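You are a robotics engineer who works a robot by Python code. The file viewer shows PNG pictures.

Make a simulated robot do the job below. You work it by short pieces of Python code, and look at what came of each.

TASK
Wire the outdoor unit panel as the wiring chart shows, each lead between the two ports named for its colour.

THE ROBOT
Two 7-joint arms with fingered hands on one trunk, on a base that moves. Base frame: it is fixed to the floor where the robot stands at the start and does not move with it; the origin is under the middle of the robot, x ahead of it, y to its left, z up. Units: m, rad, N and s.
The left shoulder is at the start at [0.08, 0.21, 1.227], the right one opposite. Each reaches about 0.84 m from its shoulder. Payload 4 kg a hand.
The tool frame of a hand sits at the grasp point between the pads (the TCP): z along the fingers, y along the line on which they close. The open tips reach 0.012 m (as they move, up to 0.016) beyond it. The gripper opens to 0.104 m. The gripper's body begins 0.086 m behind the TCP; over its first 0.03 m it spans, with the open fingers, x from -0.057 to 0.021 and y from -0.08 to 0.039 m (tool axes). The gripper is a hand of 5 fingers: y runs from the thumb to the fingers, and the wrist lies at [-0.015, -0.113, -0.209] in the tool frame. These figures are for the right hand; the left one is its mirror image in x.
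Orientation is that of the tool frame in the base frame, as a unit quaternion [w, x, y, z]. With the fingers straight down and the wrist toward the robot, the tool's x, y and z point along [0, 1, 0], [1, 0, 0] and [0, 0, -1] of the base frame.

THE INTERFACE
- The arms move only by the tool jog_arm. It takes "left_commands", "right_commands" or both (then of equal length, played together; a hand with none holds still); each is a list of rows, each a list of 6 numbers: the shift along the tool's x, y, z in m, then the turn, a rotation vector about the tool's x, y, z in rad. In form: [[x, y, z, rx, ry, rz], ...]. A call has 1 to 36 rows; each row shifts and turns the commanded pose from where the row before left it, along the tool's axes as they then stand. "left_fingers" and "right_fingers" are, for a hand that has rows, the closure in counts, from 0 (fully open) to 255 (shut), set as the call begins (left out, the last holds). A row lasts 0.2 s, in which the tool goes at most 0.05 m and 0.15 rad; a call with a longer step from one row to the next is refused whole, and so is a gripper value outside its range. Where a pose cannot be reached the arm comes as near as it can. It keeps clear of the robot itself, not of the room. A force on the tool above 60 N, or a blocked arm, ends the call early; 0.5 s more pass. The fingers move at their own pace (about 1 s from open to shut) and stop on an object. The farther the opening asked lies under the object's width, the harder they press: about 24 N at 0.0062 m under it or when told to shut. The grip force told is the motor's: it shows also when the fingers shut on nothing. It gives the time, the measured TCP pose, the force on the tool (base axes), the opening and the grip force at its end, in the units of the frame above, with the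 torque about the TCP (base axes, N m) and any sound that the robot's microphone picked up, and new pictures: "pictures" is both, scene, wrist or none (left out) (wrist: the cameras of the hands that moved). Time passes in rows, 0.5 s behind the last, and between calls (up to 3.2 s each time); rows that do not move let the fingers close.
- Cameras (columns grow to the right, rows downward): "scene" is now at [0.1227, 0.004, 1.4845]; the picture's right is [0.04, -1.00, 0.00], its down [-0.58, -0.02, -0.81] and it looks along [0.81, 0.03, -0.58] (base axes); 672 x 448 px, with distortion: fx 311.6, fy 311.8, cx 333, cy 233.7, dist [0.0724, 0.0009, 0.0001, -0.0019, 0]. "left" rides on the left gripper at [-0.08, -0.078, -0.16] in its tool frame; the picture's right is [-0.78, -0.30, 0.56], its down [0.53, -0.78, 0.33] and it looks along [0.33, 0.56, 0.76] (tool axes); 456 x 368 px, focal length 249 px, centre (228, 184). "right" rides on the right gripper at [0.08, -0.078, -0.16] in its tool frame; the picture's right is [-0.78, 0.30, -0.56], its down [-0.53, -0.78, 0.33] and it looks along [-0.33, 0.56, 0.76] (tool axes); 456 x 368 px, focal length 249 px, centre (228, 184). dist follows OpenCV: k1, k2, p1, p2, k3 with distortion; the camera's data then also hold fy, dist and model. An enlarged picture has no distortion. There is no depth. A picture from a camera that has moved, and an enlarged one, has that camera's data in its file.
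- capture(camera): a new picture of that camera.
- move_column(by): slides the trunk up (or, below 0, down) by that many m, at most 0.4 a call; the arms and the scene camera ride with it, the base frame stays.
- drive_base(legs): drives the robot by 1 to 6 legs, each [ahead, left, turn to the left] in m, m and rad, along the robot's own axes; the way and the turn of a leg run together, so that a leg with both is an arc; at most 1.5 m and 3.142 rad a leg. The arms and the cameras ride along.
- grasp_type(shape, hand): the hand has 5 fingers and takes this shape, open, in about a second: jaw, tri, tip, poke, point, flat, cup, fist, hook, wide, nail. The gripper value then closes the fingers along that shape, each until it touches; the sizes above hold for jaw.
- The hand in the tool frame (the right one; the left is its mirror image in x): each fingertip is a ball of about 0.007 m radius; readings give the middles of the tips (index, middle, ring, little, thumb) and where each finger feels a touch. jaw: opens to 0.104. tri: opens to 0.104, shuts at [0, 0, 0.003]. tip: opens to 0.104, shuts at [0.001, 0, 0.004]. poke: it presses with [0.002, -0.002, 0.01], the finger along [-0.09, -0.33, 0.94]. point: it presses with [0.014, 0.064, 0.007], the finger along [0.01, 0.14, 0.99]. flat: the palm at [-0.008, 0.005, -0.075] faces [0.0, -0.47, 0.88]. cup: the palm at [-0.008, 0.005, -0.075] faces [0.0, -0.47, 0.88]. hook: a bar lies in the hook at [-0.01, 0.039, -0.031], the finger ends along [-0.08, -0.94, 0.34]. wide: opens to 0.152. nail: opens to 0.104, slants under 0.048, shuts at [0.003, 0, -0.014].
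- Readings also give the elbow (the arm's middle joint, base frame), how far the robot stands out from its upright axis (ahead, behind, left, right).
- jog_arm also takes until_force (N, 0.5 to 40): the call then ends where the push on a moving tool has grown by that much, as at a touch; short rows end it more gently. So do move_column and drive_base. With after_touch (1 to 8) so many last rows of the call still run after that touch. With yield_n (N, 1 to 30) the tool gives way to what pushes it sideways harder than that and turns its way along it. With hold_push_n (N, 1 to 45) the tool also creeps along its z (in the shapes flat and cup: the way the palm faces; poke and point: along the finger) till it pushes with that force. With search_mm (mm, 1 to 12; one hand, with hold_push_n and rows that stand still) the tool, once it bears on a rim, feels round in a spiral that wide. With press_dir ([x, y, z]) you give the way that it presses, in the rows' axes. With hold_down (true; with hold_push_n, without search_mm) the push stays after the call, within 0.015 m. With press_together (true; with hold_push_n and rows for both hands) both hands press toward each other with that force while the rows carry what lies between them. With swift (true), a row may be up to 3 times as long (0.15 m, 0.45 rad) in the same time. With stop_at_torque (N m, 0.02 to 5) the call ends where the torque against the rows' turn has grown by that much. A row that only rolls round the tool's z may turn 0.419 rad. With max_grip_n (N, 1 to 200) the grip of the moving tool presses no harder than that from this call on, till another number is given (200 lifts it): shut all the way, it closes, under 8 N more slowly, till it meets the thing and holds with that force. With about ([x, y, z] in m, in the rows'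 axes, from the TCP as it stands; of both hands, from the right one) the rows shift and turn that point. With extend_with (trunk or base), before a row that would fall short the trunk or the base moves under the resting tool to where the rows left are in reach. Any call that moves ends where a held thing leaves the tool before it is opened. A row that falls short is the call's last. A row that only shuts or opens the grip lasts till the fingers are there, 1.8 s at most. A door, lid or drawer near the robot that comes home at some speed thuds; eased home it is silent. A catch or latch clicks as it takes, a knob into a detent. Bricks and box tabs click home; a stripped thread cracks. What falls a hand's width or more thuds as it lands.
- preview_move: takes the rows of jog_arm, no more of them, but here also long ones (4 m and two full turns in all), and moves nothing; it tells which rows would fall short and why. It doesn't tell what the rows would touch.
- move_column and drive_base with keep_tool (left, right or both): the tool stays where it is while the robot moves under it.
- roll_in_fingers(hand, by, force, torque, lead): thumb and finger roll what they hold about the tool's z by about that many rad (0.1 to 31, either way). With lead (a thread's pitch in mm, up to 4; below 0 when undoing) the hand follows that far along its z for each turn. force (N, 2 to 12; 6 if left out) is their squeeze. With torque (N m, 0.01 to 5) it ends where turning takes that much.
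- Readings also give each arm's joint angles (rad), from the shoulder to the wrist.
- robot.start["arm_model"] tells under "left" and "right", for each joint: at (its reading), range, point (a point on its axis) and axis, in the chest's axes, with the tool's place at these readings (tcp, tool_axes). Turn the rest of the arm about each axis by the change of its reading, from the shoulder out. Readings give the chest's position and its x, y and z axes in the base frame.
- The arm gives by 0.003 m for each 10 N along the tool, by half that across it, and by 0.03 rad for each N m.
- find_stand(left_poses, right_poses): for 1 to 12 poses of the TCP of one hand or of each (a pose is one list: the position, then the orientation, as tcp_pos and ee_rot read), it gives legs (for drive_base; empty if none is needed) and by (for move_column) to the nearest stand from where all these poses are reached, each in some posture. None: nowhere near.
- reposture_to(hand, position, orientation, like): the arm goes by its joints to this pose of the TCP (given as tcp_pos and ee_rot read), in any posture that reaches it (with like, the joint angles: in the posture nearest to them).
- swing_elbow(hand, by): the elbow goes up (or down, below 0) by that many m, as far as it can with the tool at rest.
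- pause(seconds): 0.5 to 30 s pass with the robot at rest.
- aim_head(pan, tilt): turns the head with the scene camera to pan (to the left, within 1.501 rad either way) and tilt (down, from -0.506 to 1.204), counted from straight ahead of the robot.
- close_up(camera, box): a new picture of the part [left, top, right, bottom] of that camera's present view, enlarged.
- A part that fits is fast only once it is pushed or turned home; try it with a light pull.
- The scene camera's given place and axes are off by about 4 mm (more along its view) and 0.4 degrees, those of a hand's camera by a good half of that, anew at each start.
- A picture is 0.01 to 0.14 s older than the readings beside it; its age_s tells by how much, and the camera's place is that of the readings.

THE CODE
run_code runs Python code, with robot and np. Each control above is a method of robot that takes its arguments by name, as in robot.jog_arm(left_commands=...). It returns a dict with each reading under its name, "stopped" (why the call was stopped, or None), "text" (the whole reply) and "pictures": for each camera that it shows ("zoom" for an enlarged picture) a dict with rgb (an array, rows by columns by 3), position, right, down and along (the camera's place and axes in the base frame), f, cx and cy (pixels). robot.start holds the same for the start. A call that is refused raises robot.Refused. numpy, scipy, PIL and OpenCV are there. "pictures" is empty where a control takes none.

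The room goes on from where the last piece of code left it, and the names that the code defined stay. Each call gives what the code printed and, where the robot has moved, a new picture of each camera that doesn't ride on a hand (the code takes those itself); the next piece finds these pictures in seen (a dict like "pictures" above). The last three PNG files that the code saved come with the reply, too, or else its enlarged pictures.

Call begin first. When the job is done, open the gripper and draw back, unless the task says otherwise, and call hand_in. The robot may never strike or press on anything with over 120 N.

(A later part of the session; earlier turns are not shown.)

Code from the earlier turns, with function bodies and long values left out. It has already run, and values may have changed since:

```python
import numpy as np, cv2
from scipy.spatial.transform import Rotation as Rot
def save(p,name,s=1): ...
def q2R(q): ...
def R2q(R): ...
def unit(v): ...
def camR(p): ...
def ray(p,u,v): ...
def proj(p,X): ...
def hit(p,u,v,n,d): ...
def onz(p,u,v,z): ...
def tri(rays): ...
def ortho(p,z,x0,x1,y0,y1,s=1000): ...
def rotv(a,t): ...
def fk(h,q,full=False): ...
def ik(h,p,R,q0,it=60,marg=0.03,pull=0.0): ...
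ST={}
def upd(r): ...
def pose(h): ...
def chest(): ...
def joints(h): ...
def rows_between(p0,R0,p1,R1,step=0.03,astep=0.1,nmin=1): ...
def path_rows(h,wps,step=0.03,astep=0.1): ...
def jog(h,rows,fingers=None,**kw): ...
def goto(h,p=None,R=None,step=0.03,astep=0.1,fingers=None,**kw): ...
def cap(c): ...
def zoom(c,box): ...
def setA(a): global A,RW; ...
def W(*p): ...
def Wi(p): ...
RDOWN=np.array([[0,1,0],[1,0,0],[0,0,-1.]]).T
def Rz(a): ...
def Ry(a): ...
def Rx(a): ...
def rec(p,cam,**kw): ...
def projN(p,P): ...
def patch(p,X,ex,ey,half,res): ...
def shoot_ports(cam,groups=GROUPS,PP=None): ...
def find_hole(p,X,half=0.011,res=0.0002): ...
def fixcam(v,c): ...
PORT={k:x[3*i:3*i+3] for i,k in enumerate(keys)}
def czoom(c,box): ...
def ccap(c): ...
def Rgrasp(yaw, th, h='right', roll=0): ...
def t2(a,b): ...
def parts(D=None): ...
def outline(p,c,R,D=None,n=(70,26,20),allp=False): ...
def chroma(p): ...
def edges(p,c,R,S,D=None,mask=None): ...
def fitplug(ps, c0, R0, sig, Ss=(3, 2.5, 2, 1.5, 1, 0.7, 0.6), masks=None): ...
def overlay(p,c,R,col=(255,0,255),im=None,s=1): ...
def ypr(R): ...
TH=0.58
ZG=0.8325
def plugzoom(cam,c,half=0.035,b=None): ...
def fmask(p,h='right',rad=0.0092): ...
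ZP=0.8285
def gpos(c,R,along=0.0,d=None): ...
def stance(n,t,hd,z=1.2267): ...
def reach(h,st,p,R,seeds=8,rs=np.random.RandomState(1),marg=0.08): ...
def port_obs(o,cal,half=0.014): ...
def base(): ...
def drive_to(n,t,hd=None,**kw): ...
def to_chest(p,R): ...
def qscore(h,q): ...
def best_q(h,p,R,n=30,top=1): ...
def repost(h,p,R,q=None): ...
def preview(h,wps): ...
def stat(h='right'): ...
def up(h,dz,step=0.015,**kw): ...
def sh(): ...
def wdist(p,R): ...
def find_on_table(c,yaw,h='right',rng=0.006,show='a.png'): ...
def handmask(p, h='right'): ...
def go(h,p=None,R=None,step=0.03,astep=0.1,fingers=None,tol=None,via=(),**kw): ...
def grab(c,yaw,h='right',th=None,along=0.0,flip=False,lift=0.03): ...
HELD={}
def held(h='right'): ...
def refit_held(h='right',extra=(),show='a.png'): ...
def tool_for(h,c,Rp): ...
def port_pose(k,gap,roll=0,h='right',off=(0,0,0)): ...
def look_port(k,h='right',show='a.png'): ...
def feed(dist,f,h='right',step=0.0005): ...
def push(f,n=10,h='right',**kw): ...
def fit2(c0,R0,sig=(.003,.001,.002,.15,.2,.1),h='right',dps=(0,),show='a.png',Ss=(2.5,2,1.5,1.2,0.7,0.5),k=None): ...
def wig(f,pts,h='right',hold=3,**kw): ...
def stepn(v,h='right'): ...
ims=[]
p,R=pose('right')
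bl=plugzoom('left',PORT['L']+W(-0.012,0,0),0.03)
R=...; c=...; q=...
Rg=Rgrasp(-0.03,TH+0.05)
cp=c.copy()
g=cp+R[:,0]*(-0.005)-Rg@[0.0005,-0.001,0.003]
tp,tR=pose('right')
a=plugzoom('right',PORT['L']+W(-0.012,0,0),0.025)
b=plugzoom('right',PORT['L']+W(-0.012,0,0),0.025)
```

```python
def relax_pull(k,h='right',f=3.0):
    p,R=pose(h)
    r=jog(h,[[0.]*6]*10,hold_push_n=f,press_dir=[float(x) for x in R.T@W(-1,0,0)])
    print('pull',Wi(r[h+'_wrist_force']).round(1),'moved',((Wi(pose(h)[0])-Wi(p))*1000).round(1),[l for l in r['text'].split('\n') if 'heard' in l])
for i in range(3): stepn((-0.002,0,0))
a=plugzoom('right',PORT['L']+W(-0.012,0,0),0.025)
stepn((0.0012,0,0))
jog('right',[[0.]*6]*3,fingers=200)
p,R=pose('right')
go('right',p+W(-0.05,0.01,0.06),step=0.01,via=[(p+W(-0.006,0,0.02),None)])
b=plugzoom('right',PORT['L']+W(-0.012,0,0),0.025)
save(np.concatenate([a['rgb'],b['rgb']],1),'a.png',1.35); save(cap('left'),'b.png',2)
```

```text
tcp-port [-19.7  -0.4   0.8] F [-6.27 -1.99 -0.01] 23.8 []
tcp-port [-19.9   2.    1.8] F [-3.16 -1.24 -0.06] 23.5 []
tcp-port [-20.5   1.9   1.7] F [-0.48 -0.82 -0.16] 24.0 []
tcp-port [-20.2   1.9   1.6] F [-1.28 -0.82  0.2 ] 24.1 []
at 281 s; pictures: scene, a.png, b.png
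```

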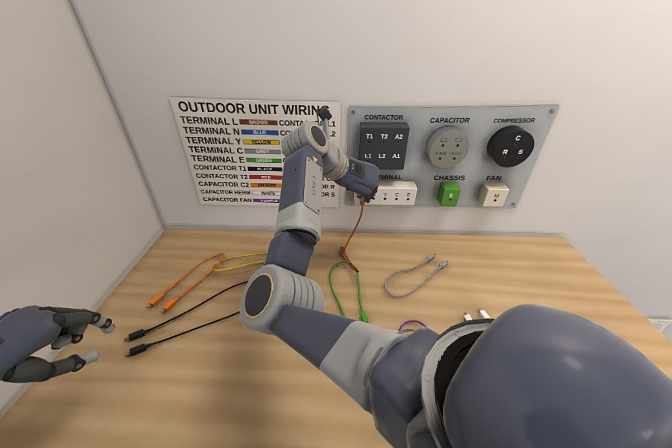

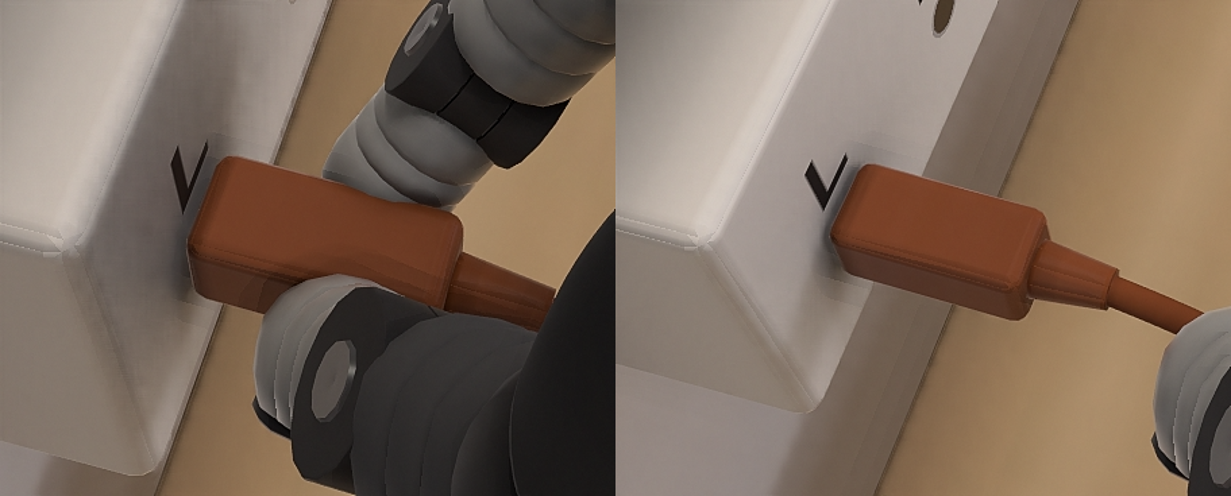

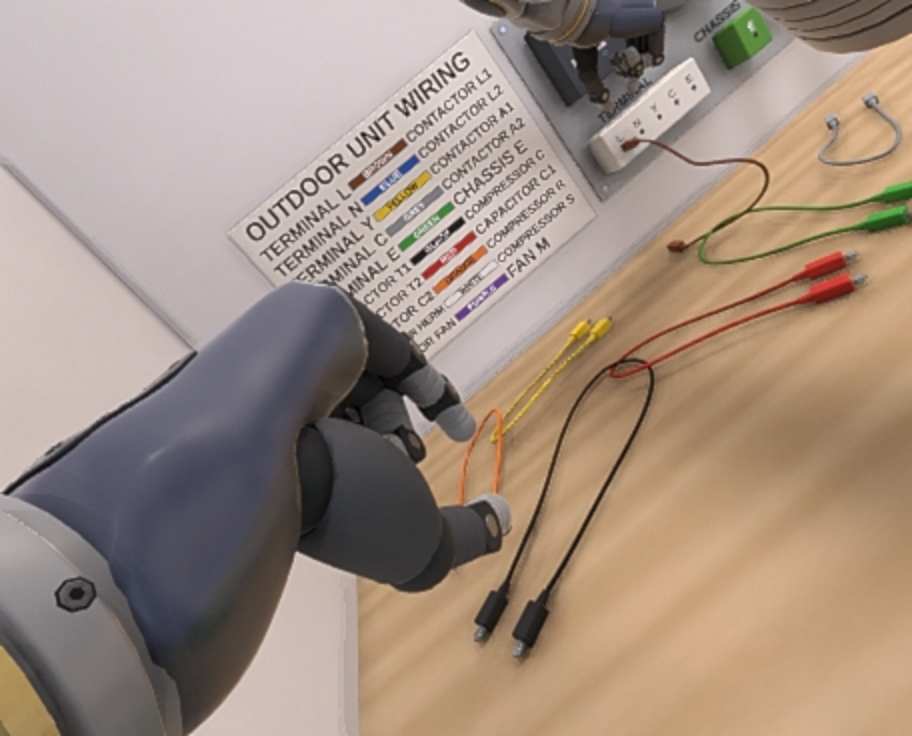

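```python
go('right',W(0.9,-0.1,1.05),RW@Rz(0.3)@Ry(0.1)@RDOWN); stat()
b=ccap('right'); save(b,'a.png',2)
save(plugzoom('left',W(1.02,0.04,0.86),0.13),'b.png',2)
```

```text
tcp [ 0.9016 -0.1011  1.0488] q [ 0.24  1.68  1.15  1.82 -1.2  -1.94 -1.43] elbow [0.77  0.136 1.163] w 0.0238 F 0.1 t 286.0
at 286 s; pictures: scene, a.png, b.png
```

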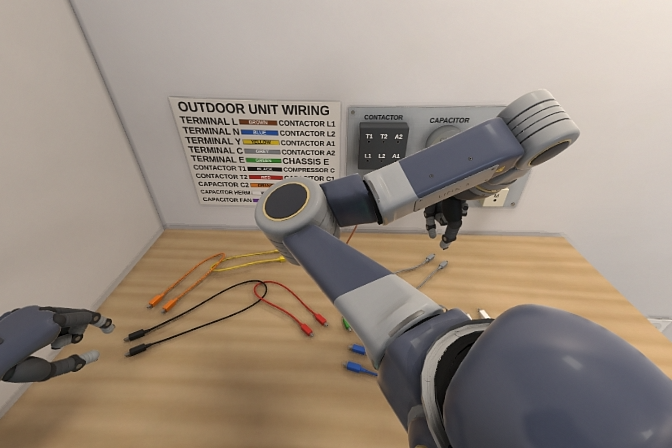

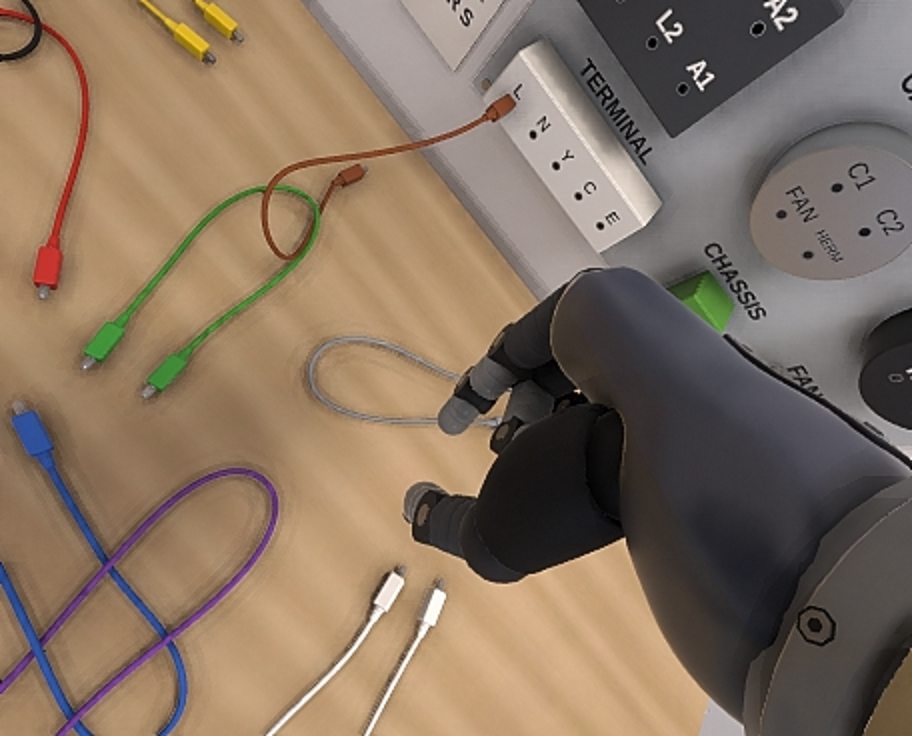

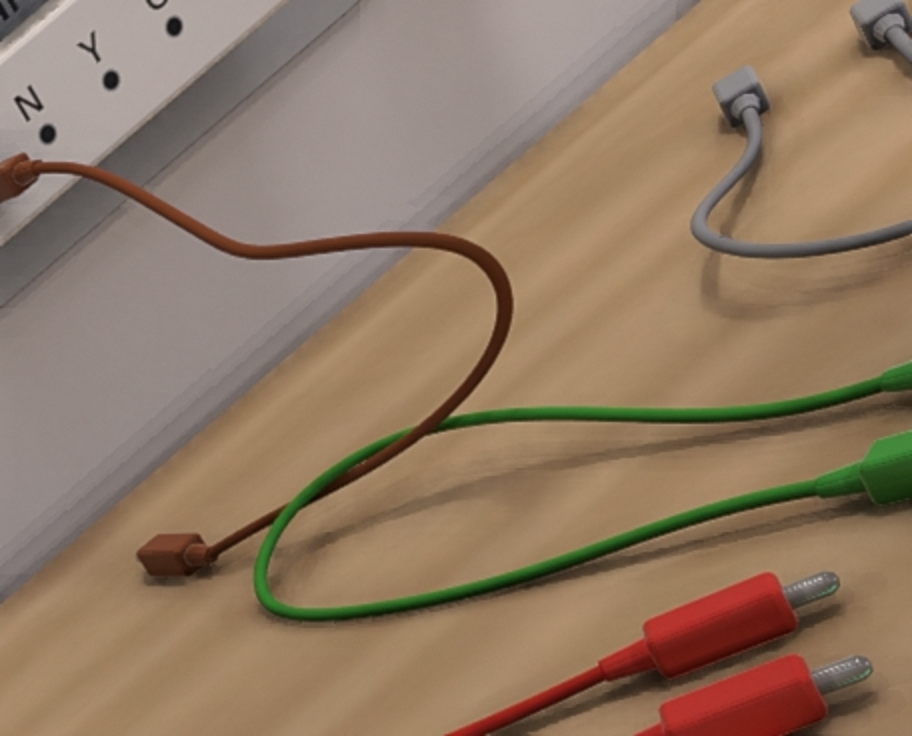

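```python
open('lib6.py','w').write('''
def interp(wps,step=0.04,astep=0.2):
    out=[wps[0]]
    for (p0,R0),(p1,R1) in zip(wps,wps[1:]):
        rv=Rot.from_matrix(R0.T@R1).as_rotvec(); n=int(max(1,np.ceil(np.linalg.norm(p1-p0)/step),np.ceil(np.linalg.norm(rv)/astep)))
        out+=[(p0+(p1-p0)*i/n,R0@Rot.from_rotvec(rv*i/n).as_matrix()) for i in range(1,n+1)]
    return out
def simpath(h,q,wps):
    worst=0;emax=0;qs=[]
    for p,R in interp(wps):
        q2,e=ik(h,*to_chest(p,R),q,it=25,marg=0.05); emax=max(emax,e+max(0,np.abs(q2-q).max()-0.9)); q=q2
        worst=max(worst,qscore(h,q)[0]); qs.append(q)
        if emax>0.02: break
    return emax,worst,qs
def plan(h,wps,n=24,show=4):
    out=[]
    for s,q,el in best_q(h,*wps[0],n=n,top=n):
        e,w,qs=simpath(h,q,wps); out.append((e>0.003,w+s+30*e,q,el,qs[-1],len(qs)))
    out.sort(key=lambda t:t[:2])
    for o in out[:show]: print('BAD' if o[0] else 'ok',round(o[1],2),o[2].round(2),'elbow',o[3].round(2),'end',o[4].round(2),o[5])
    return out
def GP(n,t,z,yaw,th=None): return W(n,t,z),Rgrasp(yaw,TH if th is None else th)
def table_fit(p,a,b):
    # a: pixel of body middle, b: pixel of pin tip
    c=onz(p,*a,ZP+0.002); d=Wi(onz(p,*b,ZP))-Wi(c); yaw=np.arctan2(d[1],d[0]); c[2]=ZP
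    print(Wi(c).round(4),round(yaw,2)); return c,yaw
''')
exec(open('lib6.py').read())
cg,yg=table_fit(b,(168/2,370/2),(146/2,395/2)); table_fit(b,(105/2,342/2),(85/2,367/2))
n_,t_,_=Wi(cg)
o=plan('right',[GP(n_,t_,0.93,yg),GP(n_,t_,ZG,yg),GP(n_,t_-0.03,0.88,yg),GP(0.95,-0.2,0.9,-1.7),GP(0.92,-0.42,0.9,-1.0),GP(0.95,-0.3,0.9,0),GP(1.18,-0.224,0.965,0)])
print(ST['chest position'])
```

```text
[0.8967 0.0221 0.8285] -2.91
[0.881  0.0598 0.8285] -2.82
BAD 5.79 [ 1.26  1.41 -1.4   0.89 -1.01  1.93  2.1 ] elbow [ 0.78 -0.19  1.08] end [ 1.05  1.71 -2.52  0.66 -0.57  1.96  0.97] 10
BAD 7.32 [0.52 1.83 2.4  0.9  1.07 1.96 1.18] elbow [0.8  0.05 1.23] end [ 0.67  1.91  2.51  0.83 -0.14  0.61 -1.24] 31
BAD 7.32 [0.52 1.83 2.4  0.89 1.07 1.96 1.18] elbow [0.8  0.05 1.23] end [ 0.67  1.91  2.51  0.83 -0.14  0.61 -1.24] 31
BAD 7.36 [ 1.26  1.4  -1.39  0.89  2.12 -1.94 -1.04] elbow [ 0.78 -0.19  1.08] end [ 1.05  1.71 -2.52  0.66  2.57 -1.96 -2.17] 10
[0.307, 0.1156, 1.1361]
at 286 s; pictures: none, as the robot has not moved
```

```python
hy=yg+np.pi
wps=[GP(n_,t_,0.93,hy,0),GP(n_,t_,ZG,hy,0),GP(n_,t_-0.02,0.88,hy,0),GP(0.97,-0.15,0.9,1.2,0),GP(1.0,-0.44,0.92,1.6,0),GP(0.92,-0.42,1.0,2.3,0),GP(0.92,-0.42,ZG,3.0,0)]
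o=plan('right',wps)
print(joints('right'))
```

```text
BAD 5.3 [-0.3   0.96  0.88  1.68 -1.51 -1.86  0.9 ] elbow [0.62 0.18 0.95] end [ 1.66  1.46  1.13  0.08 -0.6  -1.85 -2.19] 27
BAD 5.6 [-0.28  0.94  0.83  1.68 -1.48 -1.89  0.91] elbow [0.63 0.17 0.95] end [ 1.66  1.46  1.13  0.08 -0.6  -1.85 -2.19] 27
BAD 5.88 [-0.25  0.92  0.79  1.68 -1.45 -1.92  0.91] elbow [0.63 0.17 0.94] end [ 1.66  1.46  1.13  0.08 -0.6  -1.85 -2.19] 27
BAD 6.01 [-0.24  0.91  0.77  1.68 -1.44 -1.93  0.91] elbow [0.63 0.16 0.94] end [ 1.66  1.46  1.13  0.08 -0.6  -1.85 -2.19] 27
[ 0.237  1.684  1.148  1.819 -1.204 -1.936 -1.433]
at 286 s; pictures: none, as the robot has not moved
```

```python
def trunk(z):
    d=z-ST['chest position'][2]
    if abs(d)>0.012: upd(robot.move_column(by=float(d),keep_tool='both'))
    print('chest z',ST['chest position'][2])
trunk(1.2)
wps=[GP(n_,t_,0.95,hy,0),GP(n_,t_,ZG,hy,0),GP(n_,t_-0.02,0.88,hy,0),GP(0.97,-0.15,0.9,1.2,0),GP(0.98,-0.44,0.92,1.4,0),GP(0.92,-0.42,1.0,1.8,0),GP(0.92,-0.42,ZG,2.0,0)]
o=plan('right',wps)
print(preview('right',wps[:4]))
```

```text
chest z 1.1974
ok 1.95 [-0.35  0.88  0.97  1.67 -1.44 -1.79  0.99] elbow [0.61 0.17 1.  ] end [ 1.49  1.09  0.94  0.64 -0.16 -1.56 -1.67] 27
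ok 2.41 [-0.31  0.84  0.89  1.67 -1.39 -1.85  0.99] elbow [0.61 0.16 0.99] end [ 1.5   1.08  0.9   0.64 -0.12 -1.57 -1.66] 27
ok 2.56 [-0.29  0.82  0.87  1.67 -1.38 -1.86  1.  ] elbow [0.61 0.16 0.98] end [ 1.5   1.08  0.89  0.64 -0.11 -1.57 -1.65] 27
ok 3.05 [-0.24  0.78  0.78  1.67 -1.32 -1.92  1.01] elbow [0.62 0.14 0.97] end [ 1.51  1.07  0.84  0.64 -0.07 -1.57 -1.64] 27
every row is in reach
right fingertips at the last pose, as now bent (base frame): [[0.999, 0.02, 0.897], [0.976, 0.016, 0.948], [0.97, 0.0, 0.957], [0.967, -0.01, 0.963], [0.963, 0.027, 0.898]]
at 287 s; pictures: scene
```

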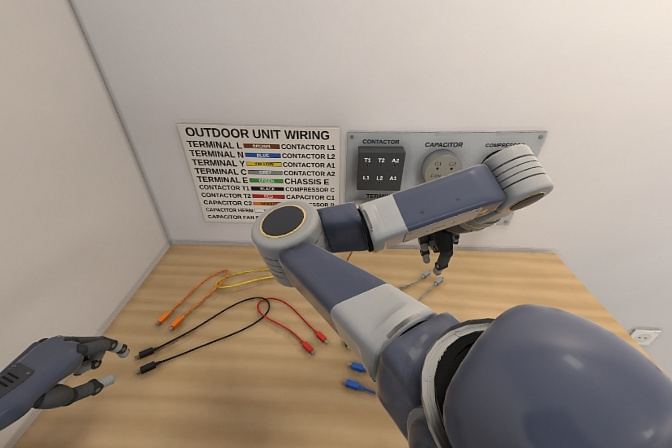

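```python
ZG=0.833
open('lib6.py','a').write('''
def approach(c,yaw,th=None,flip=False,h='right',via=(),show='a.png',rng=0.006):
    th=TH if th is None else th; f=np.pi if flip else 0
    R=Rgrasp(yaw+f,th,h); g=gpos(c,R)
    go(h,g+[0,0,0.035]-0.012*R[:,1],R,fingers=195,via=list(via)+[(g+[0,0,0.08]-0.012*R[:,1],R)])
    c1,y1,q1,im1=find_on_table(c,yaw,h,rng=rng,show=None)
    R=Rgrasp(y1+f,th,h); g=gpos(c1,R)
    go(h,g+[0,0,0.015]-0.002*R[:,1],R,step=0.01)
    c2,y2,q2,im2=find_on_table(c1,y1,h,rng=0.002,show=None)
    if show: save(np.concatenate([im1,im2],1),show)
    return c2,y2,q2
''')
exec(open('lib6.py').read())
c,yaw,q=approach(cg,yg,0,True,via=[GP(n_,t_,0.97,hy,0)]); stat()
```

```text
off target right 0.0035 0.009
fit [0.8966 0.0203 0.8284] yaw -2.931 q 0.67
off target right 0.0034 0.003
fit [0.8957 0.0231 0.8284] yaw -2.931 q 0.66
tcp [0.898  0.0228 0.8452] q [-0.54  0.99  1.52  1.56 -1.58 -1.35  1.2 ] elbow [0.567 0.212 1.034] w 0.0256 F 0.0 t 293.9
at 294 s; pictures: scene, a.png
```

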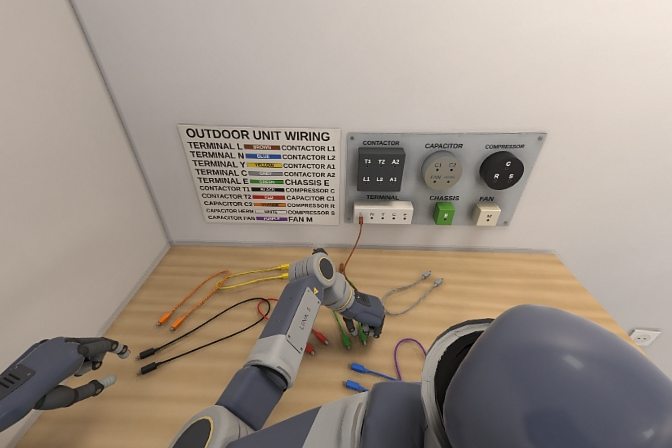

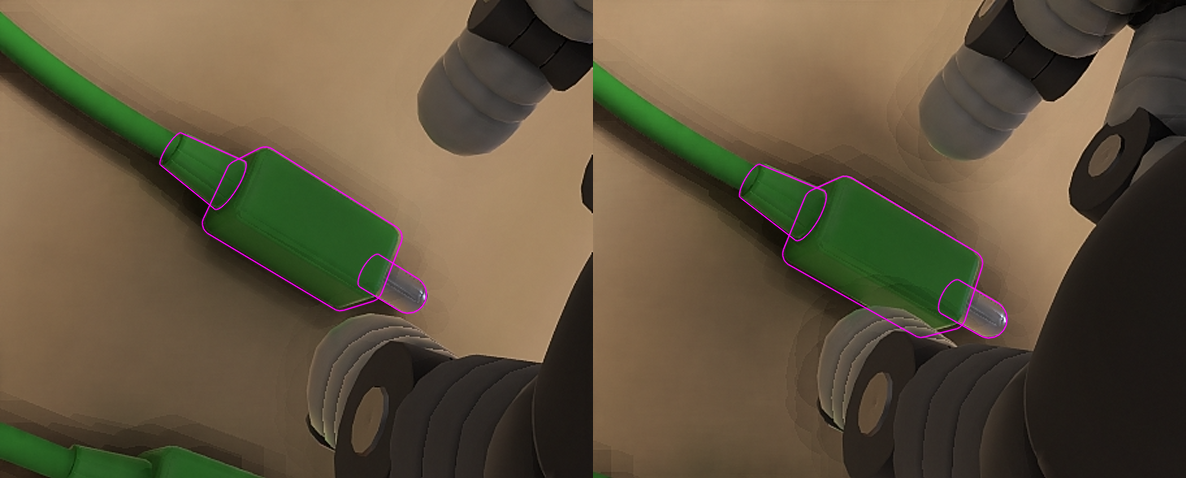

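```python
def side(name=None,at=(1.0,0.0,0.86),half=0.17):
    z=plugzoom('left',W(at),half)
    if name: save(z,name,1.5)
    return z['rgb']
ims=[]
if grab(c,yaw,th=0,flip=True,lift=0.04):
    go('right',*GP(0.97,-0.12,0.885,1.1,0),step=0.012,astep=0.08); ims.append(side())
    go('right',*GP(1.0,-0.22,0.89,1.4,0),step=0.012,astep=0.08); ims.append(side()); stat()
    save(np.concatenate(ims,1),'a.png',1.6)
```

```text
STOPPED: stopped in row 9 (right hand): the force on the tool changed by as much as was asked; the commanded pose now lies on the row's line, as far along as the tool got
touch at [0.8951 0.0215 0.8335] aim [0.8959 0.0222 0.833 ]
w 0.005 in hand [ 0.0006 -0.002   0.0052] [[0.0011, 0.0047, 0.0044], None, None, None, [-0.0014, -0.007, 0.0035]]
tcp [ 1.0019 -0.2182  0.8898] q [ 0.5   0.99  1.28  1.49 -0.45 -1.35 -0.9 ] elbow [0.755 0.049 1.033] w 0.0046 F 23.8 t 307.2
at 307 s; pictures: scene, a.png
```

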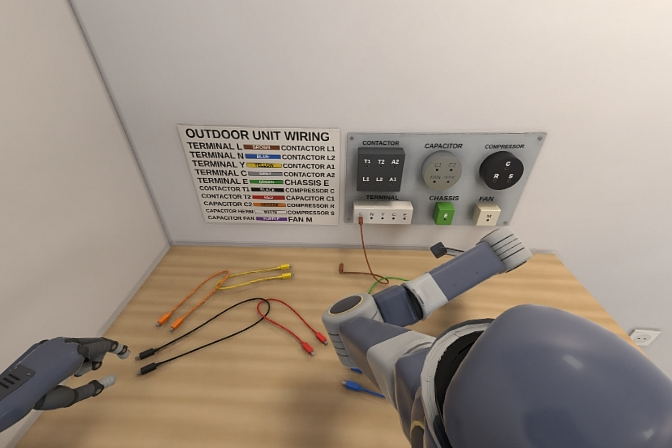

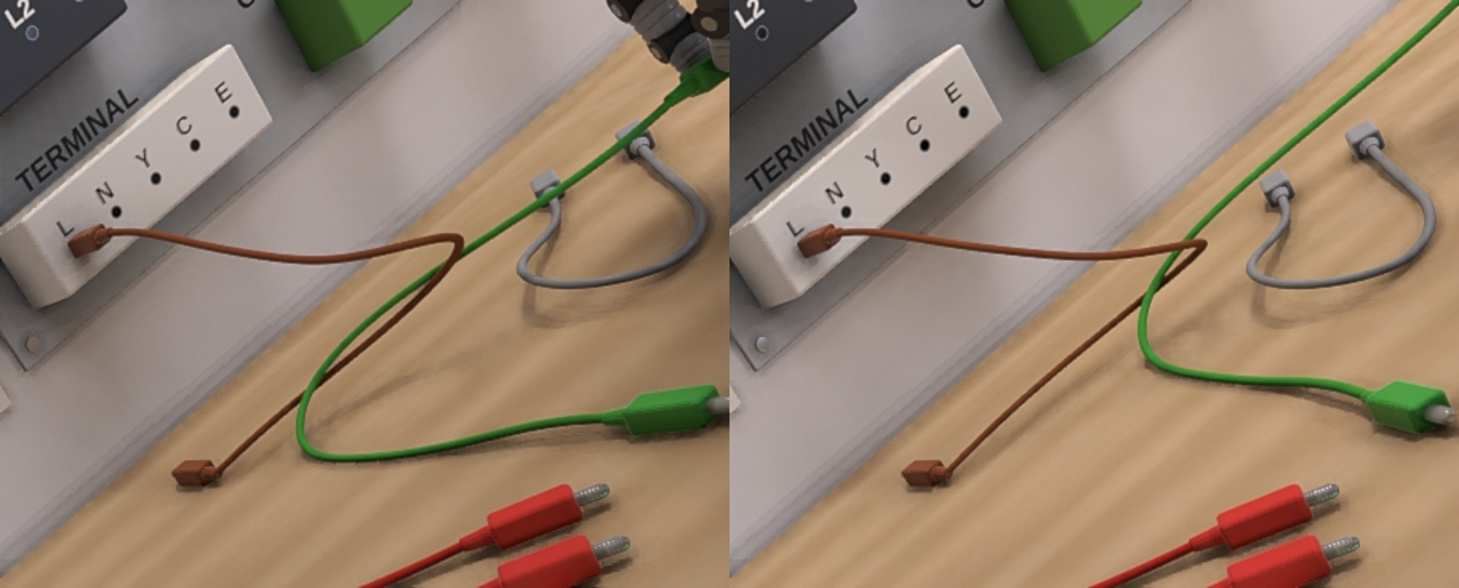

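```python
ims=[]
for pp in [(1.03,-0.29,0.90),(1.03,-0.35,0.91),(1.02,-0.41,0.92)]:
    go('right',*GP(*pp,1.4,0),step=0.012,astep=0.08); ims.append(side(at=(1.02,-0.03,0.86))); print(Wi(ST['right_wrist_force']))
stat(); save(np.concatenate(ims,1),'a.png',1.3)
```

```text
[0.0534 0.2952 0.4   ]
[-0.3224  0.4648 -1.1   ]
[-0.626 -0.09   0.   ]
tcp [ 1.0203 -0.4121  0.9204] q [ 1.18  1.25  1.15  0.82 -0.51 -1.28 -1.03] elbow [ 0.792 -0.132  1.099] w 0.0045 F 23.9 t 313.5
at 314 s; pictures: scene, a.png
```

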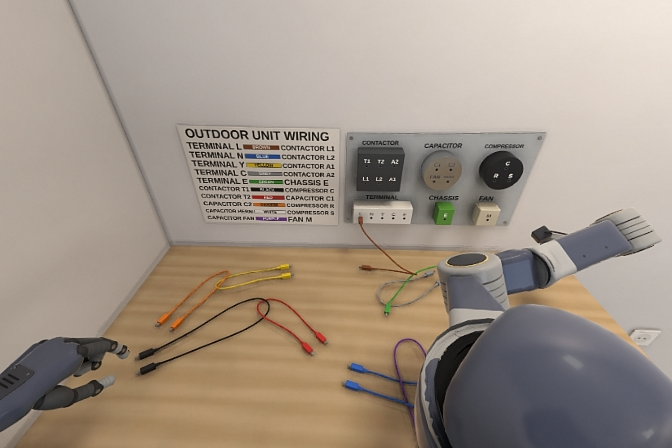

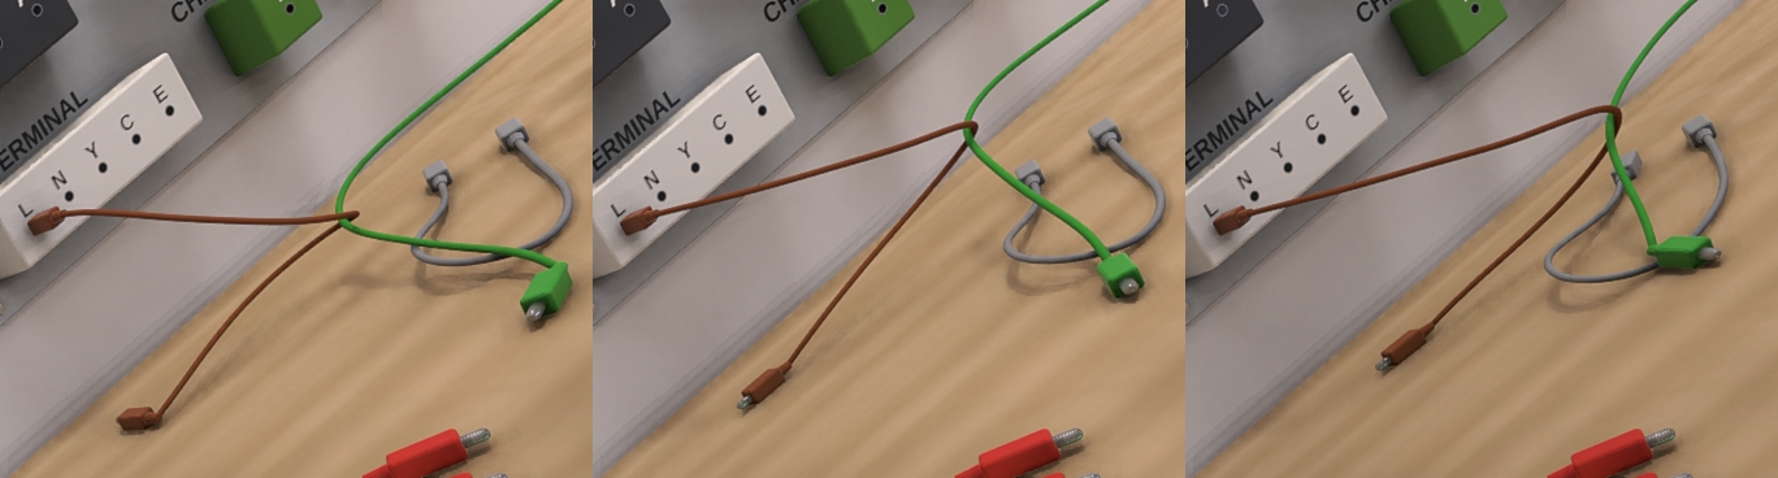

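```python
ims=[]
Rh=RW@Rx(-0.5)@Ry(-0.5)@Rz(-0.17)@RDOWN
print(preview('right',[(W(1.0,-0.3,1.1),Rh),(W(1.02,-0.2,1.22),Rh),(W(1.02,-0.17,1.34),Rh)]))
for pp in [(1.0,-0.3,1.1),(1.02,-0.2,1.2),(1.02,-0.18,1.28)]:
    go('right',W(pp),Rh,step=0.015,astep=0.08); ims.append(side(at=(1.05,-0.08,0.95),half=0.2))
stat(); save(np.concatenate(ims,1),'a.png',1.3)
```

```text
every row is in reach
right fingertips at the last pose, as now bent (base frame): [[1.043, 0.017, 1.341], [0.999, 0.025, 1.388], [0.994, 0.012, 1.398], [0.991, 0.002, 1.407], [1.025, 0.012, 1.333]]
off target right 0.0038 0.004
tcp [ 1.0214 -0.18    1.2813] q [ 0.39  1.51  0.74  1.74 -0.68 -1.49 -1.07] elbow [0.796 0.087 1.171] w 0.0047 F 24.0 t 321.5
at 321 s; pictures: scene, a.png
```

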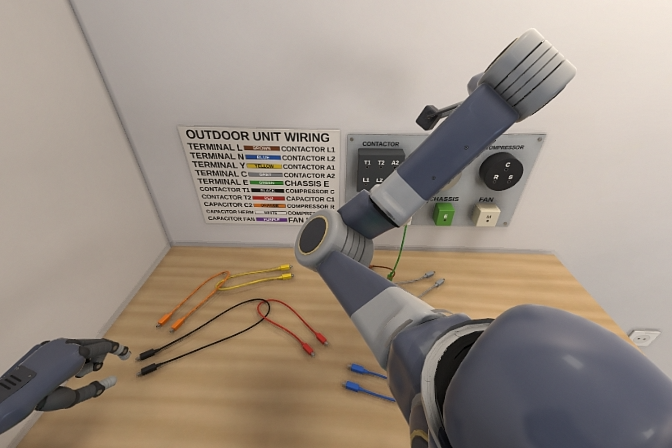

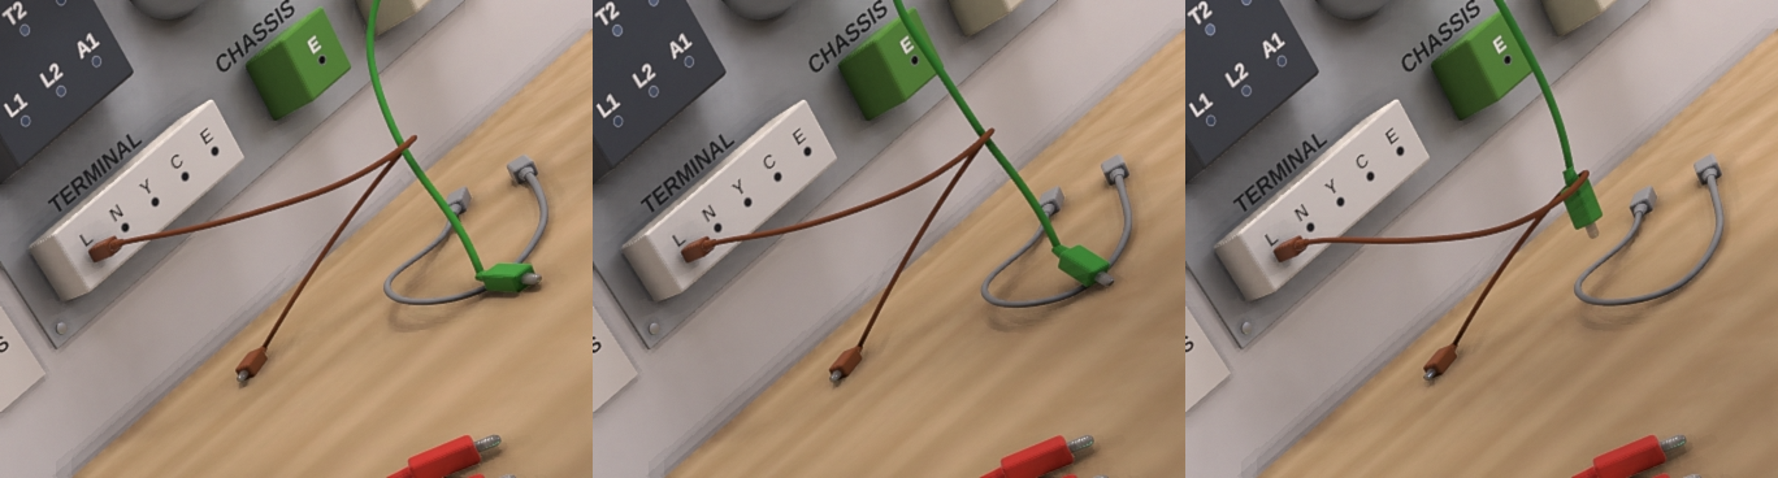

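```python
ims=[]
for pp in [(1.03,-0.14,1.29),(1.04,-0.12,1.32),(1.04,-0.12,1.36)]:
    go('right',W(pp),Rh,step=0.01,astep=0.08); ims.append(side(at=(1.05,-0.05,0.95),half=0.17))
stat(); save(np.concatenate(ims,1),'a.png',1.3)
```

```text
tcp [ 1.0403 -0.121   1.3595] q [ 0.33  1.69  0.58  1.5  -0.86 -1.51 -0.86] elbow [0.789 0.101 1.22 ] w 0.0048 F 24.3 t 327.0
at 327 s; pictures: scene, a.png
```

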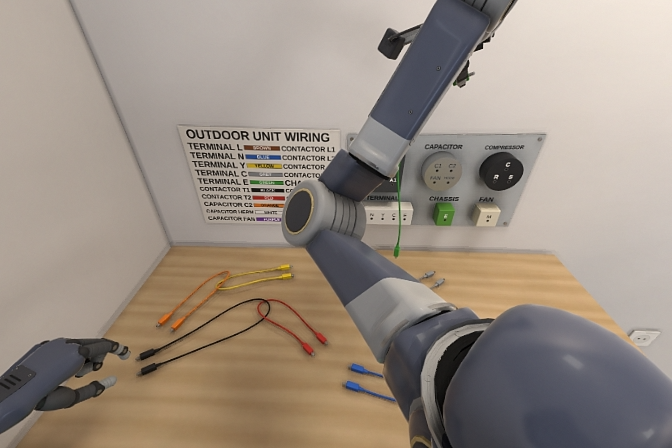

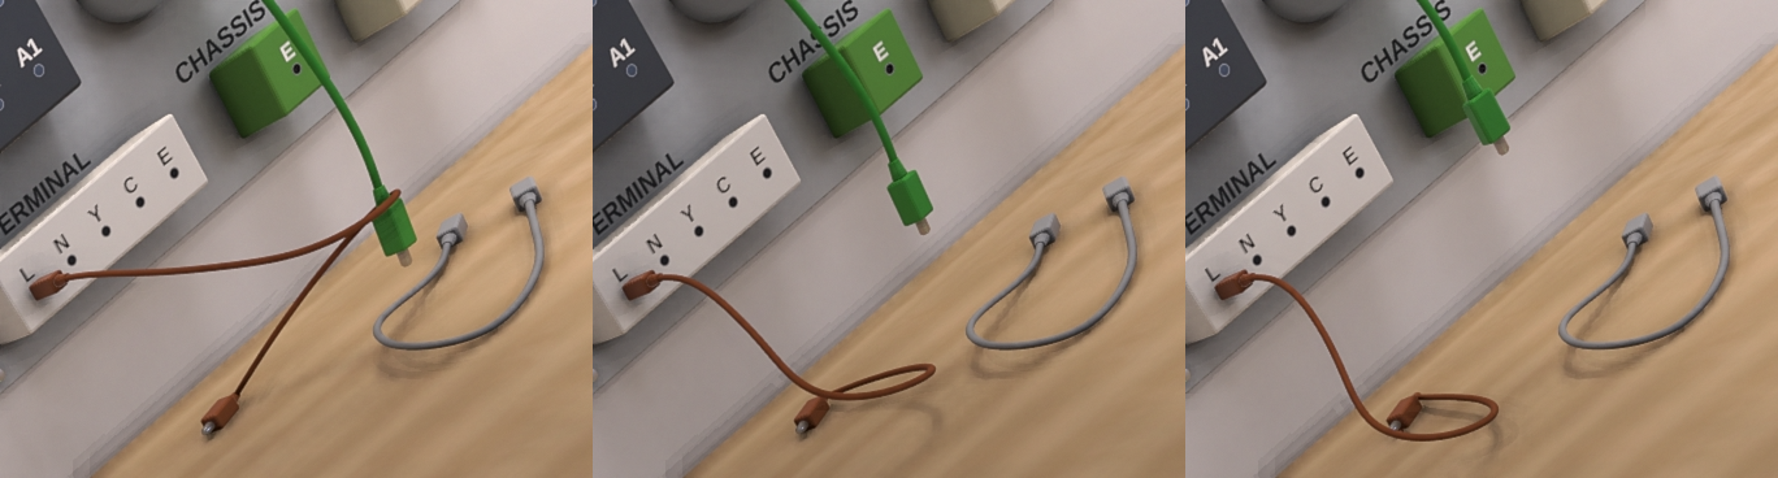

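```python
open('lib6.py','a').write('''
def put(h='right',back=0.06):
    p,R=pose(h); p=p.copy(); p[2]=ZG+0.008
    go(h,p,None,step=0.012)
    p,R=pose(h); jog(h,rows_between(p,R,p+[0,0,-0.015],R,0.001),until_force=2.0)
    c,Rp=held(h); c[2]=ZP; print('put at',Wi(c),'yaw',ypr(Rp)[0].round(2),'z',pose(h)[0][2])
    jog(h,[[0.]*6]*2,fingers=195)
    go(h,pose(h)[0]+[0,0,back],step=0.012)
    return c,ypr(Rp)[0]
''')
exec(open('lib6.py').read())
wps=[(W(1.0,-0.42,1.3),Rh),(W(0.98,-0.43,1.26),Rh),(W(0.9,-0.43,1.17),Rh),GP(0.86,-0.46,1.0,2.0,0),GP(0.9,-0.48,0.86,2.2,0)]
print(preview('right',wps))
```

```text
right hand would fall short: row 12 (row 12: joint 1, 4 at its end (1 is at the shoulder); short by 0.02 m and 0.035 rad; the last pose is in reach with the trunk moved by -0.1 m; with extend_with the robot looks for a place from which the rows are in reach)
right fingertips at the last pose, as now bent (base frame): [[0.977, -0.307, 0.858], [0.977, -0.321, 0.921], [0.986, -0.334, 0.927], [0.995, -0.343, 0.932], [0.962, -0.321, 0.859]]
at 329 s; pictures: scene
```

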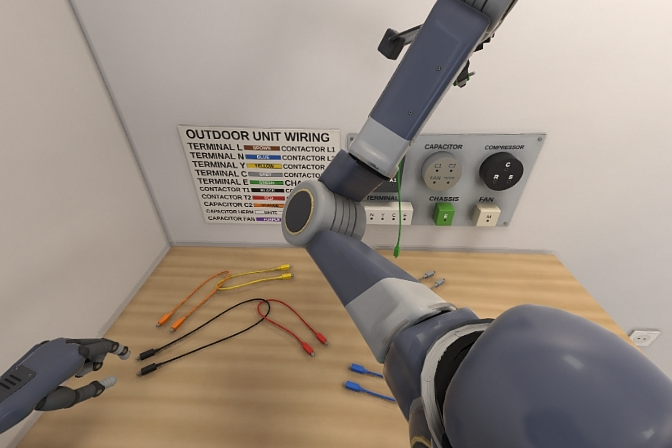

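```python
wps[-2:]=[GP(0.86,-0.45,1.0,1.8,0),GP(0.88,-0.45,0.86,2.0,0)]
print(preview('right',wps))
ims=[]
go('right',*wps[0],step=0.015); upd(robot.pause(seconds=1))
for w in wps[1:]:
    go('right',*w,step=0.015,astep=0.08); ims.append(cap('right')['rgb'])
stat(); save(np.concatenate([np.concatenate(ims[:2],1),np.concatenate(ims[2:],1)],0),'a.png',1.3)
```

```text
every row is in reach
right fingertips at the last pose, as now bent (base frame): [[0.953, -0.282, 0.858], [0.95, -0.296, 0.921], [0.957, -0.311, 0.927], [0.964, -0.321, 0.932], [0.936, -0.293, 0.859]]
tcp [ 0.8794 -0.4506  0.8623] q [ 1.54  1.19  1.18  0.66 -0.41 -1.64 -1.79] elbow [ 0.736 -0.214  1.087] w 0.0038 F 23.8 t 344.2
at 344 s; pictures: scene, a.png
```

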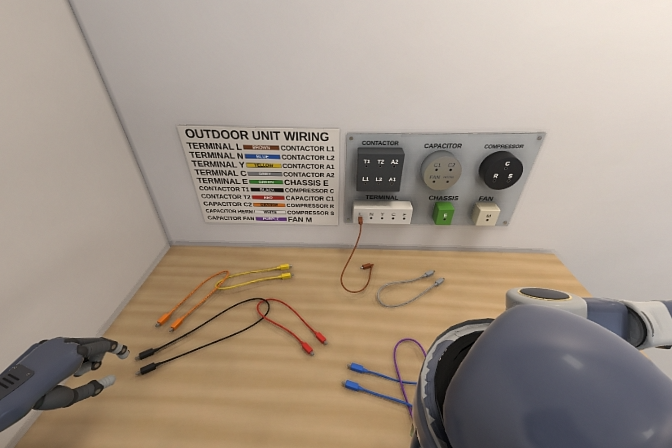

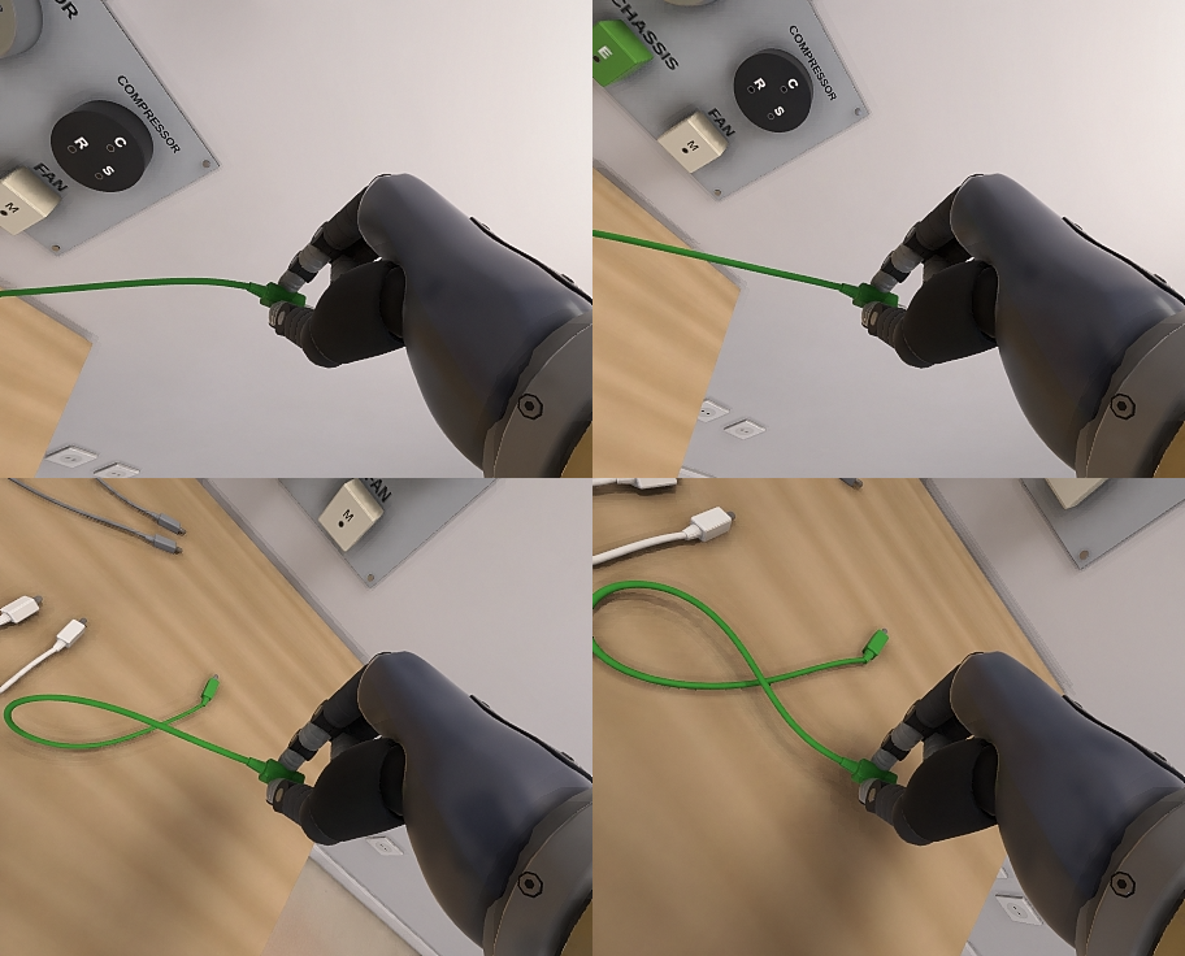

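```python
GREEN_A=put(back=0.1)
b=ccap('right'); save(b,'a.png',1.5); bg=b
go('right',W(0.92,-0.15,1.03),RW@Rz(0.2)@RDOWN); stat()
b=ccap('right'); save(b,'b.png',2)
```

```text
STOPPED: stopped in row 10 (right hand): the force on the tool changed by as much as was asked; the commanded pose now lies on the row's line, as far along as the tool got
put at [ 0.8776 -0.4479  0.8285] yaw -1.15 z 0.8344
tcp [ 0.9218 -0.1494  1.0277] q [ 0.37  1.41  1.31  1.87 -0.81 -1.84 -1.44] elbow [0.789 0.101 1.149] w 0.025 F 0.0 t 354.6
at 355 s; pictures: scene, a.png, b.png
```

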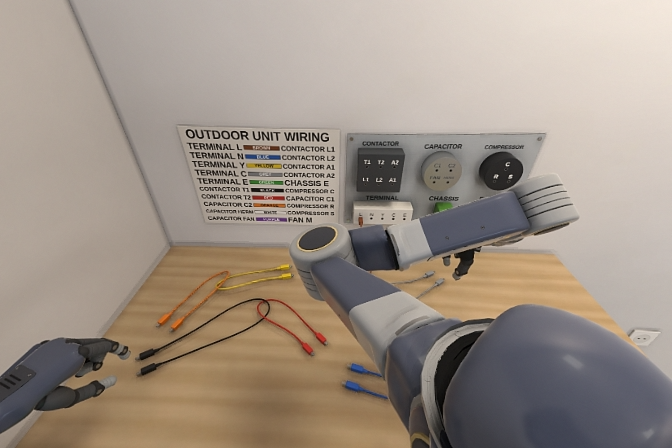

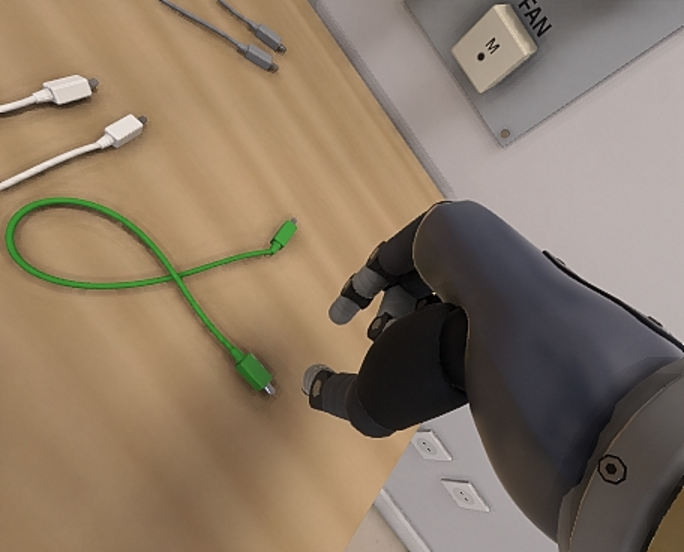

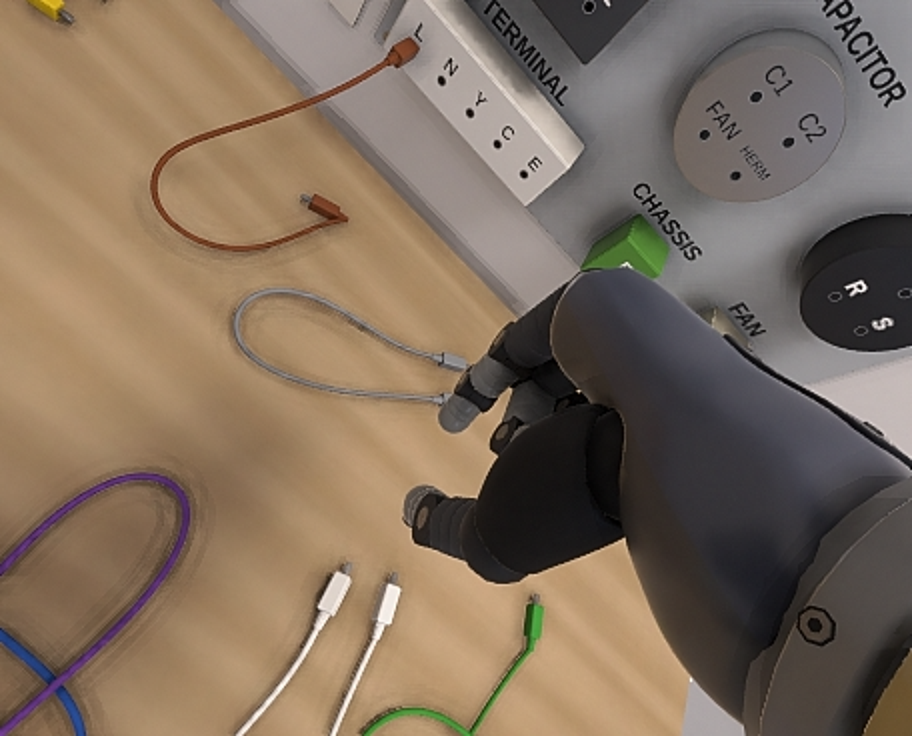

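```python
for uv in [(325,207),(303,198),(346,219),(280,238),(230,249),(175,225),(155,190),(180,150)]: print(uv,Wi(onz(b,uv[0]/2,uv[1]/2,ZP)))
print('grey',Wi(onz(b,452/2,360/2,ZP)),Wi(onz(b,236/2,325/2,ZP)),Wi(onz(b,290/2,290/2,ZP)))
table_fit(b,(534/2,618/2),(535/2,594/2)); table_fit(bg,(254/1.5,371/1.5),(273/1.5,394/1.5))
table_fit(bg,(266/1.5,36/1.5),(286/1.5,50/1.5));table_fit(bg,(257/1.5,57/1.5),(278/1.5,69/1.5))
s=czoom('scene',[320,235,460,330]); save(s,'a.png',1.2)
save(plugzoom('left',W(1.07,-0.03,0.85),0.1),'b.png',1.5)
```

```text
(325, 207) [ 1.1441 -0.0049  0.8285]
(303, 198) [1.1334 0.0121 0.8285]
(346, 219) [ 1.1518 -0.0243  0.8285]
(280, 238) [ 1.0848 -0.0031  0.8285]
(230, 249) [1.0446 0.0123 0.8285]
(175, 225) [1.028  0.0479 0.8285]
(155, 190) [1.0385 0.0759 0.8285]
(180, 150) [1.0802 0.0932 0.8285]
grey [ 1.1194 -0.1837  0.8285] [ 1.0001 -0.0334  0.8285] [ 1.0542 -0.0395  0.8285]
[ 0.9769 -0.3726  0.8285] 0.32
[ 0.8797 -0.4485  0.8285] -1.5
[ 1.113  -0.1854  0.8285] -0.81
[ 1.0814 -0.2077  0.8285] -0.7
at 355 s; pictures: a.png, b.png
```

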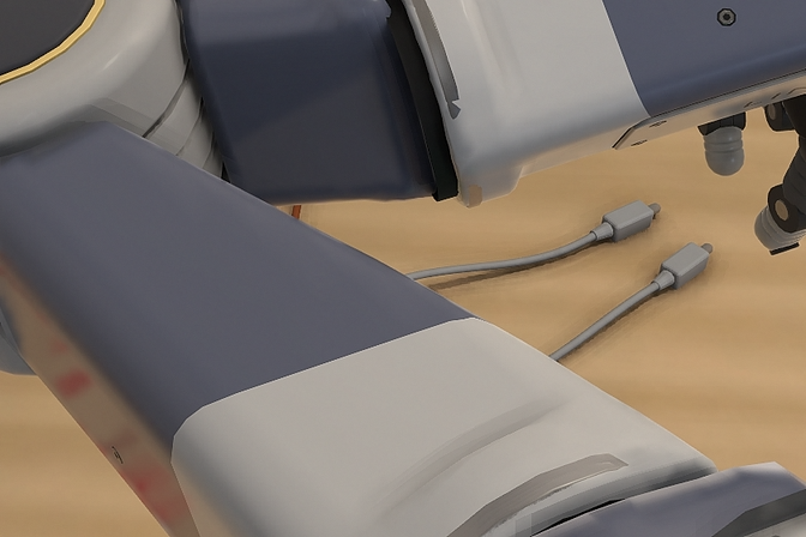

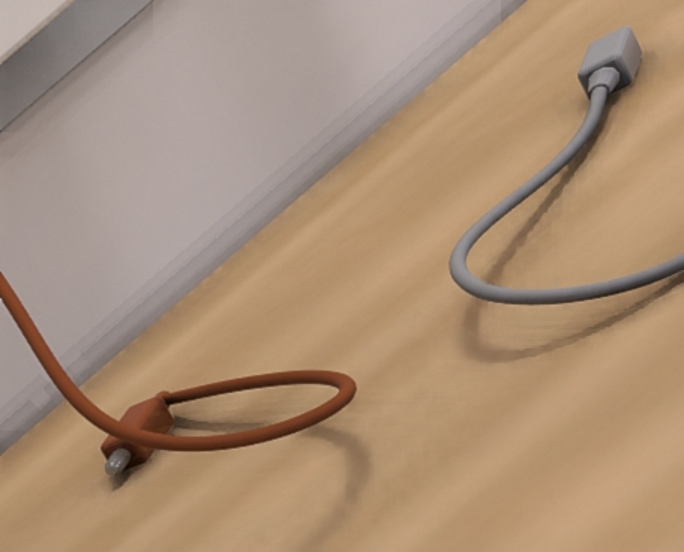

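```python
R=GP(0,0,0,1.3,0.1)[1]
go('right',W(1.05,0.02,0.93),R,fingers=235)
go('right',W(1.055,0.02,0.87),R,step=0.012)
a=side(at=(1.05,0.02,0.86),half=0.1); a2=cap('right')['rgb']
save(np.concatenate([a,a2],1),'a.png',1.6); stat()
```

```text
tcp [1.0542 0.0199 0.871 ] q [-0.09  1.18  1.56  1.42 -0.87 -0.94 -0.35] elbow [0.689 0.187 1.086] w 0.0094 F 0.1 t 358.4
at 358 s; pictures: scene, a.png
```

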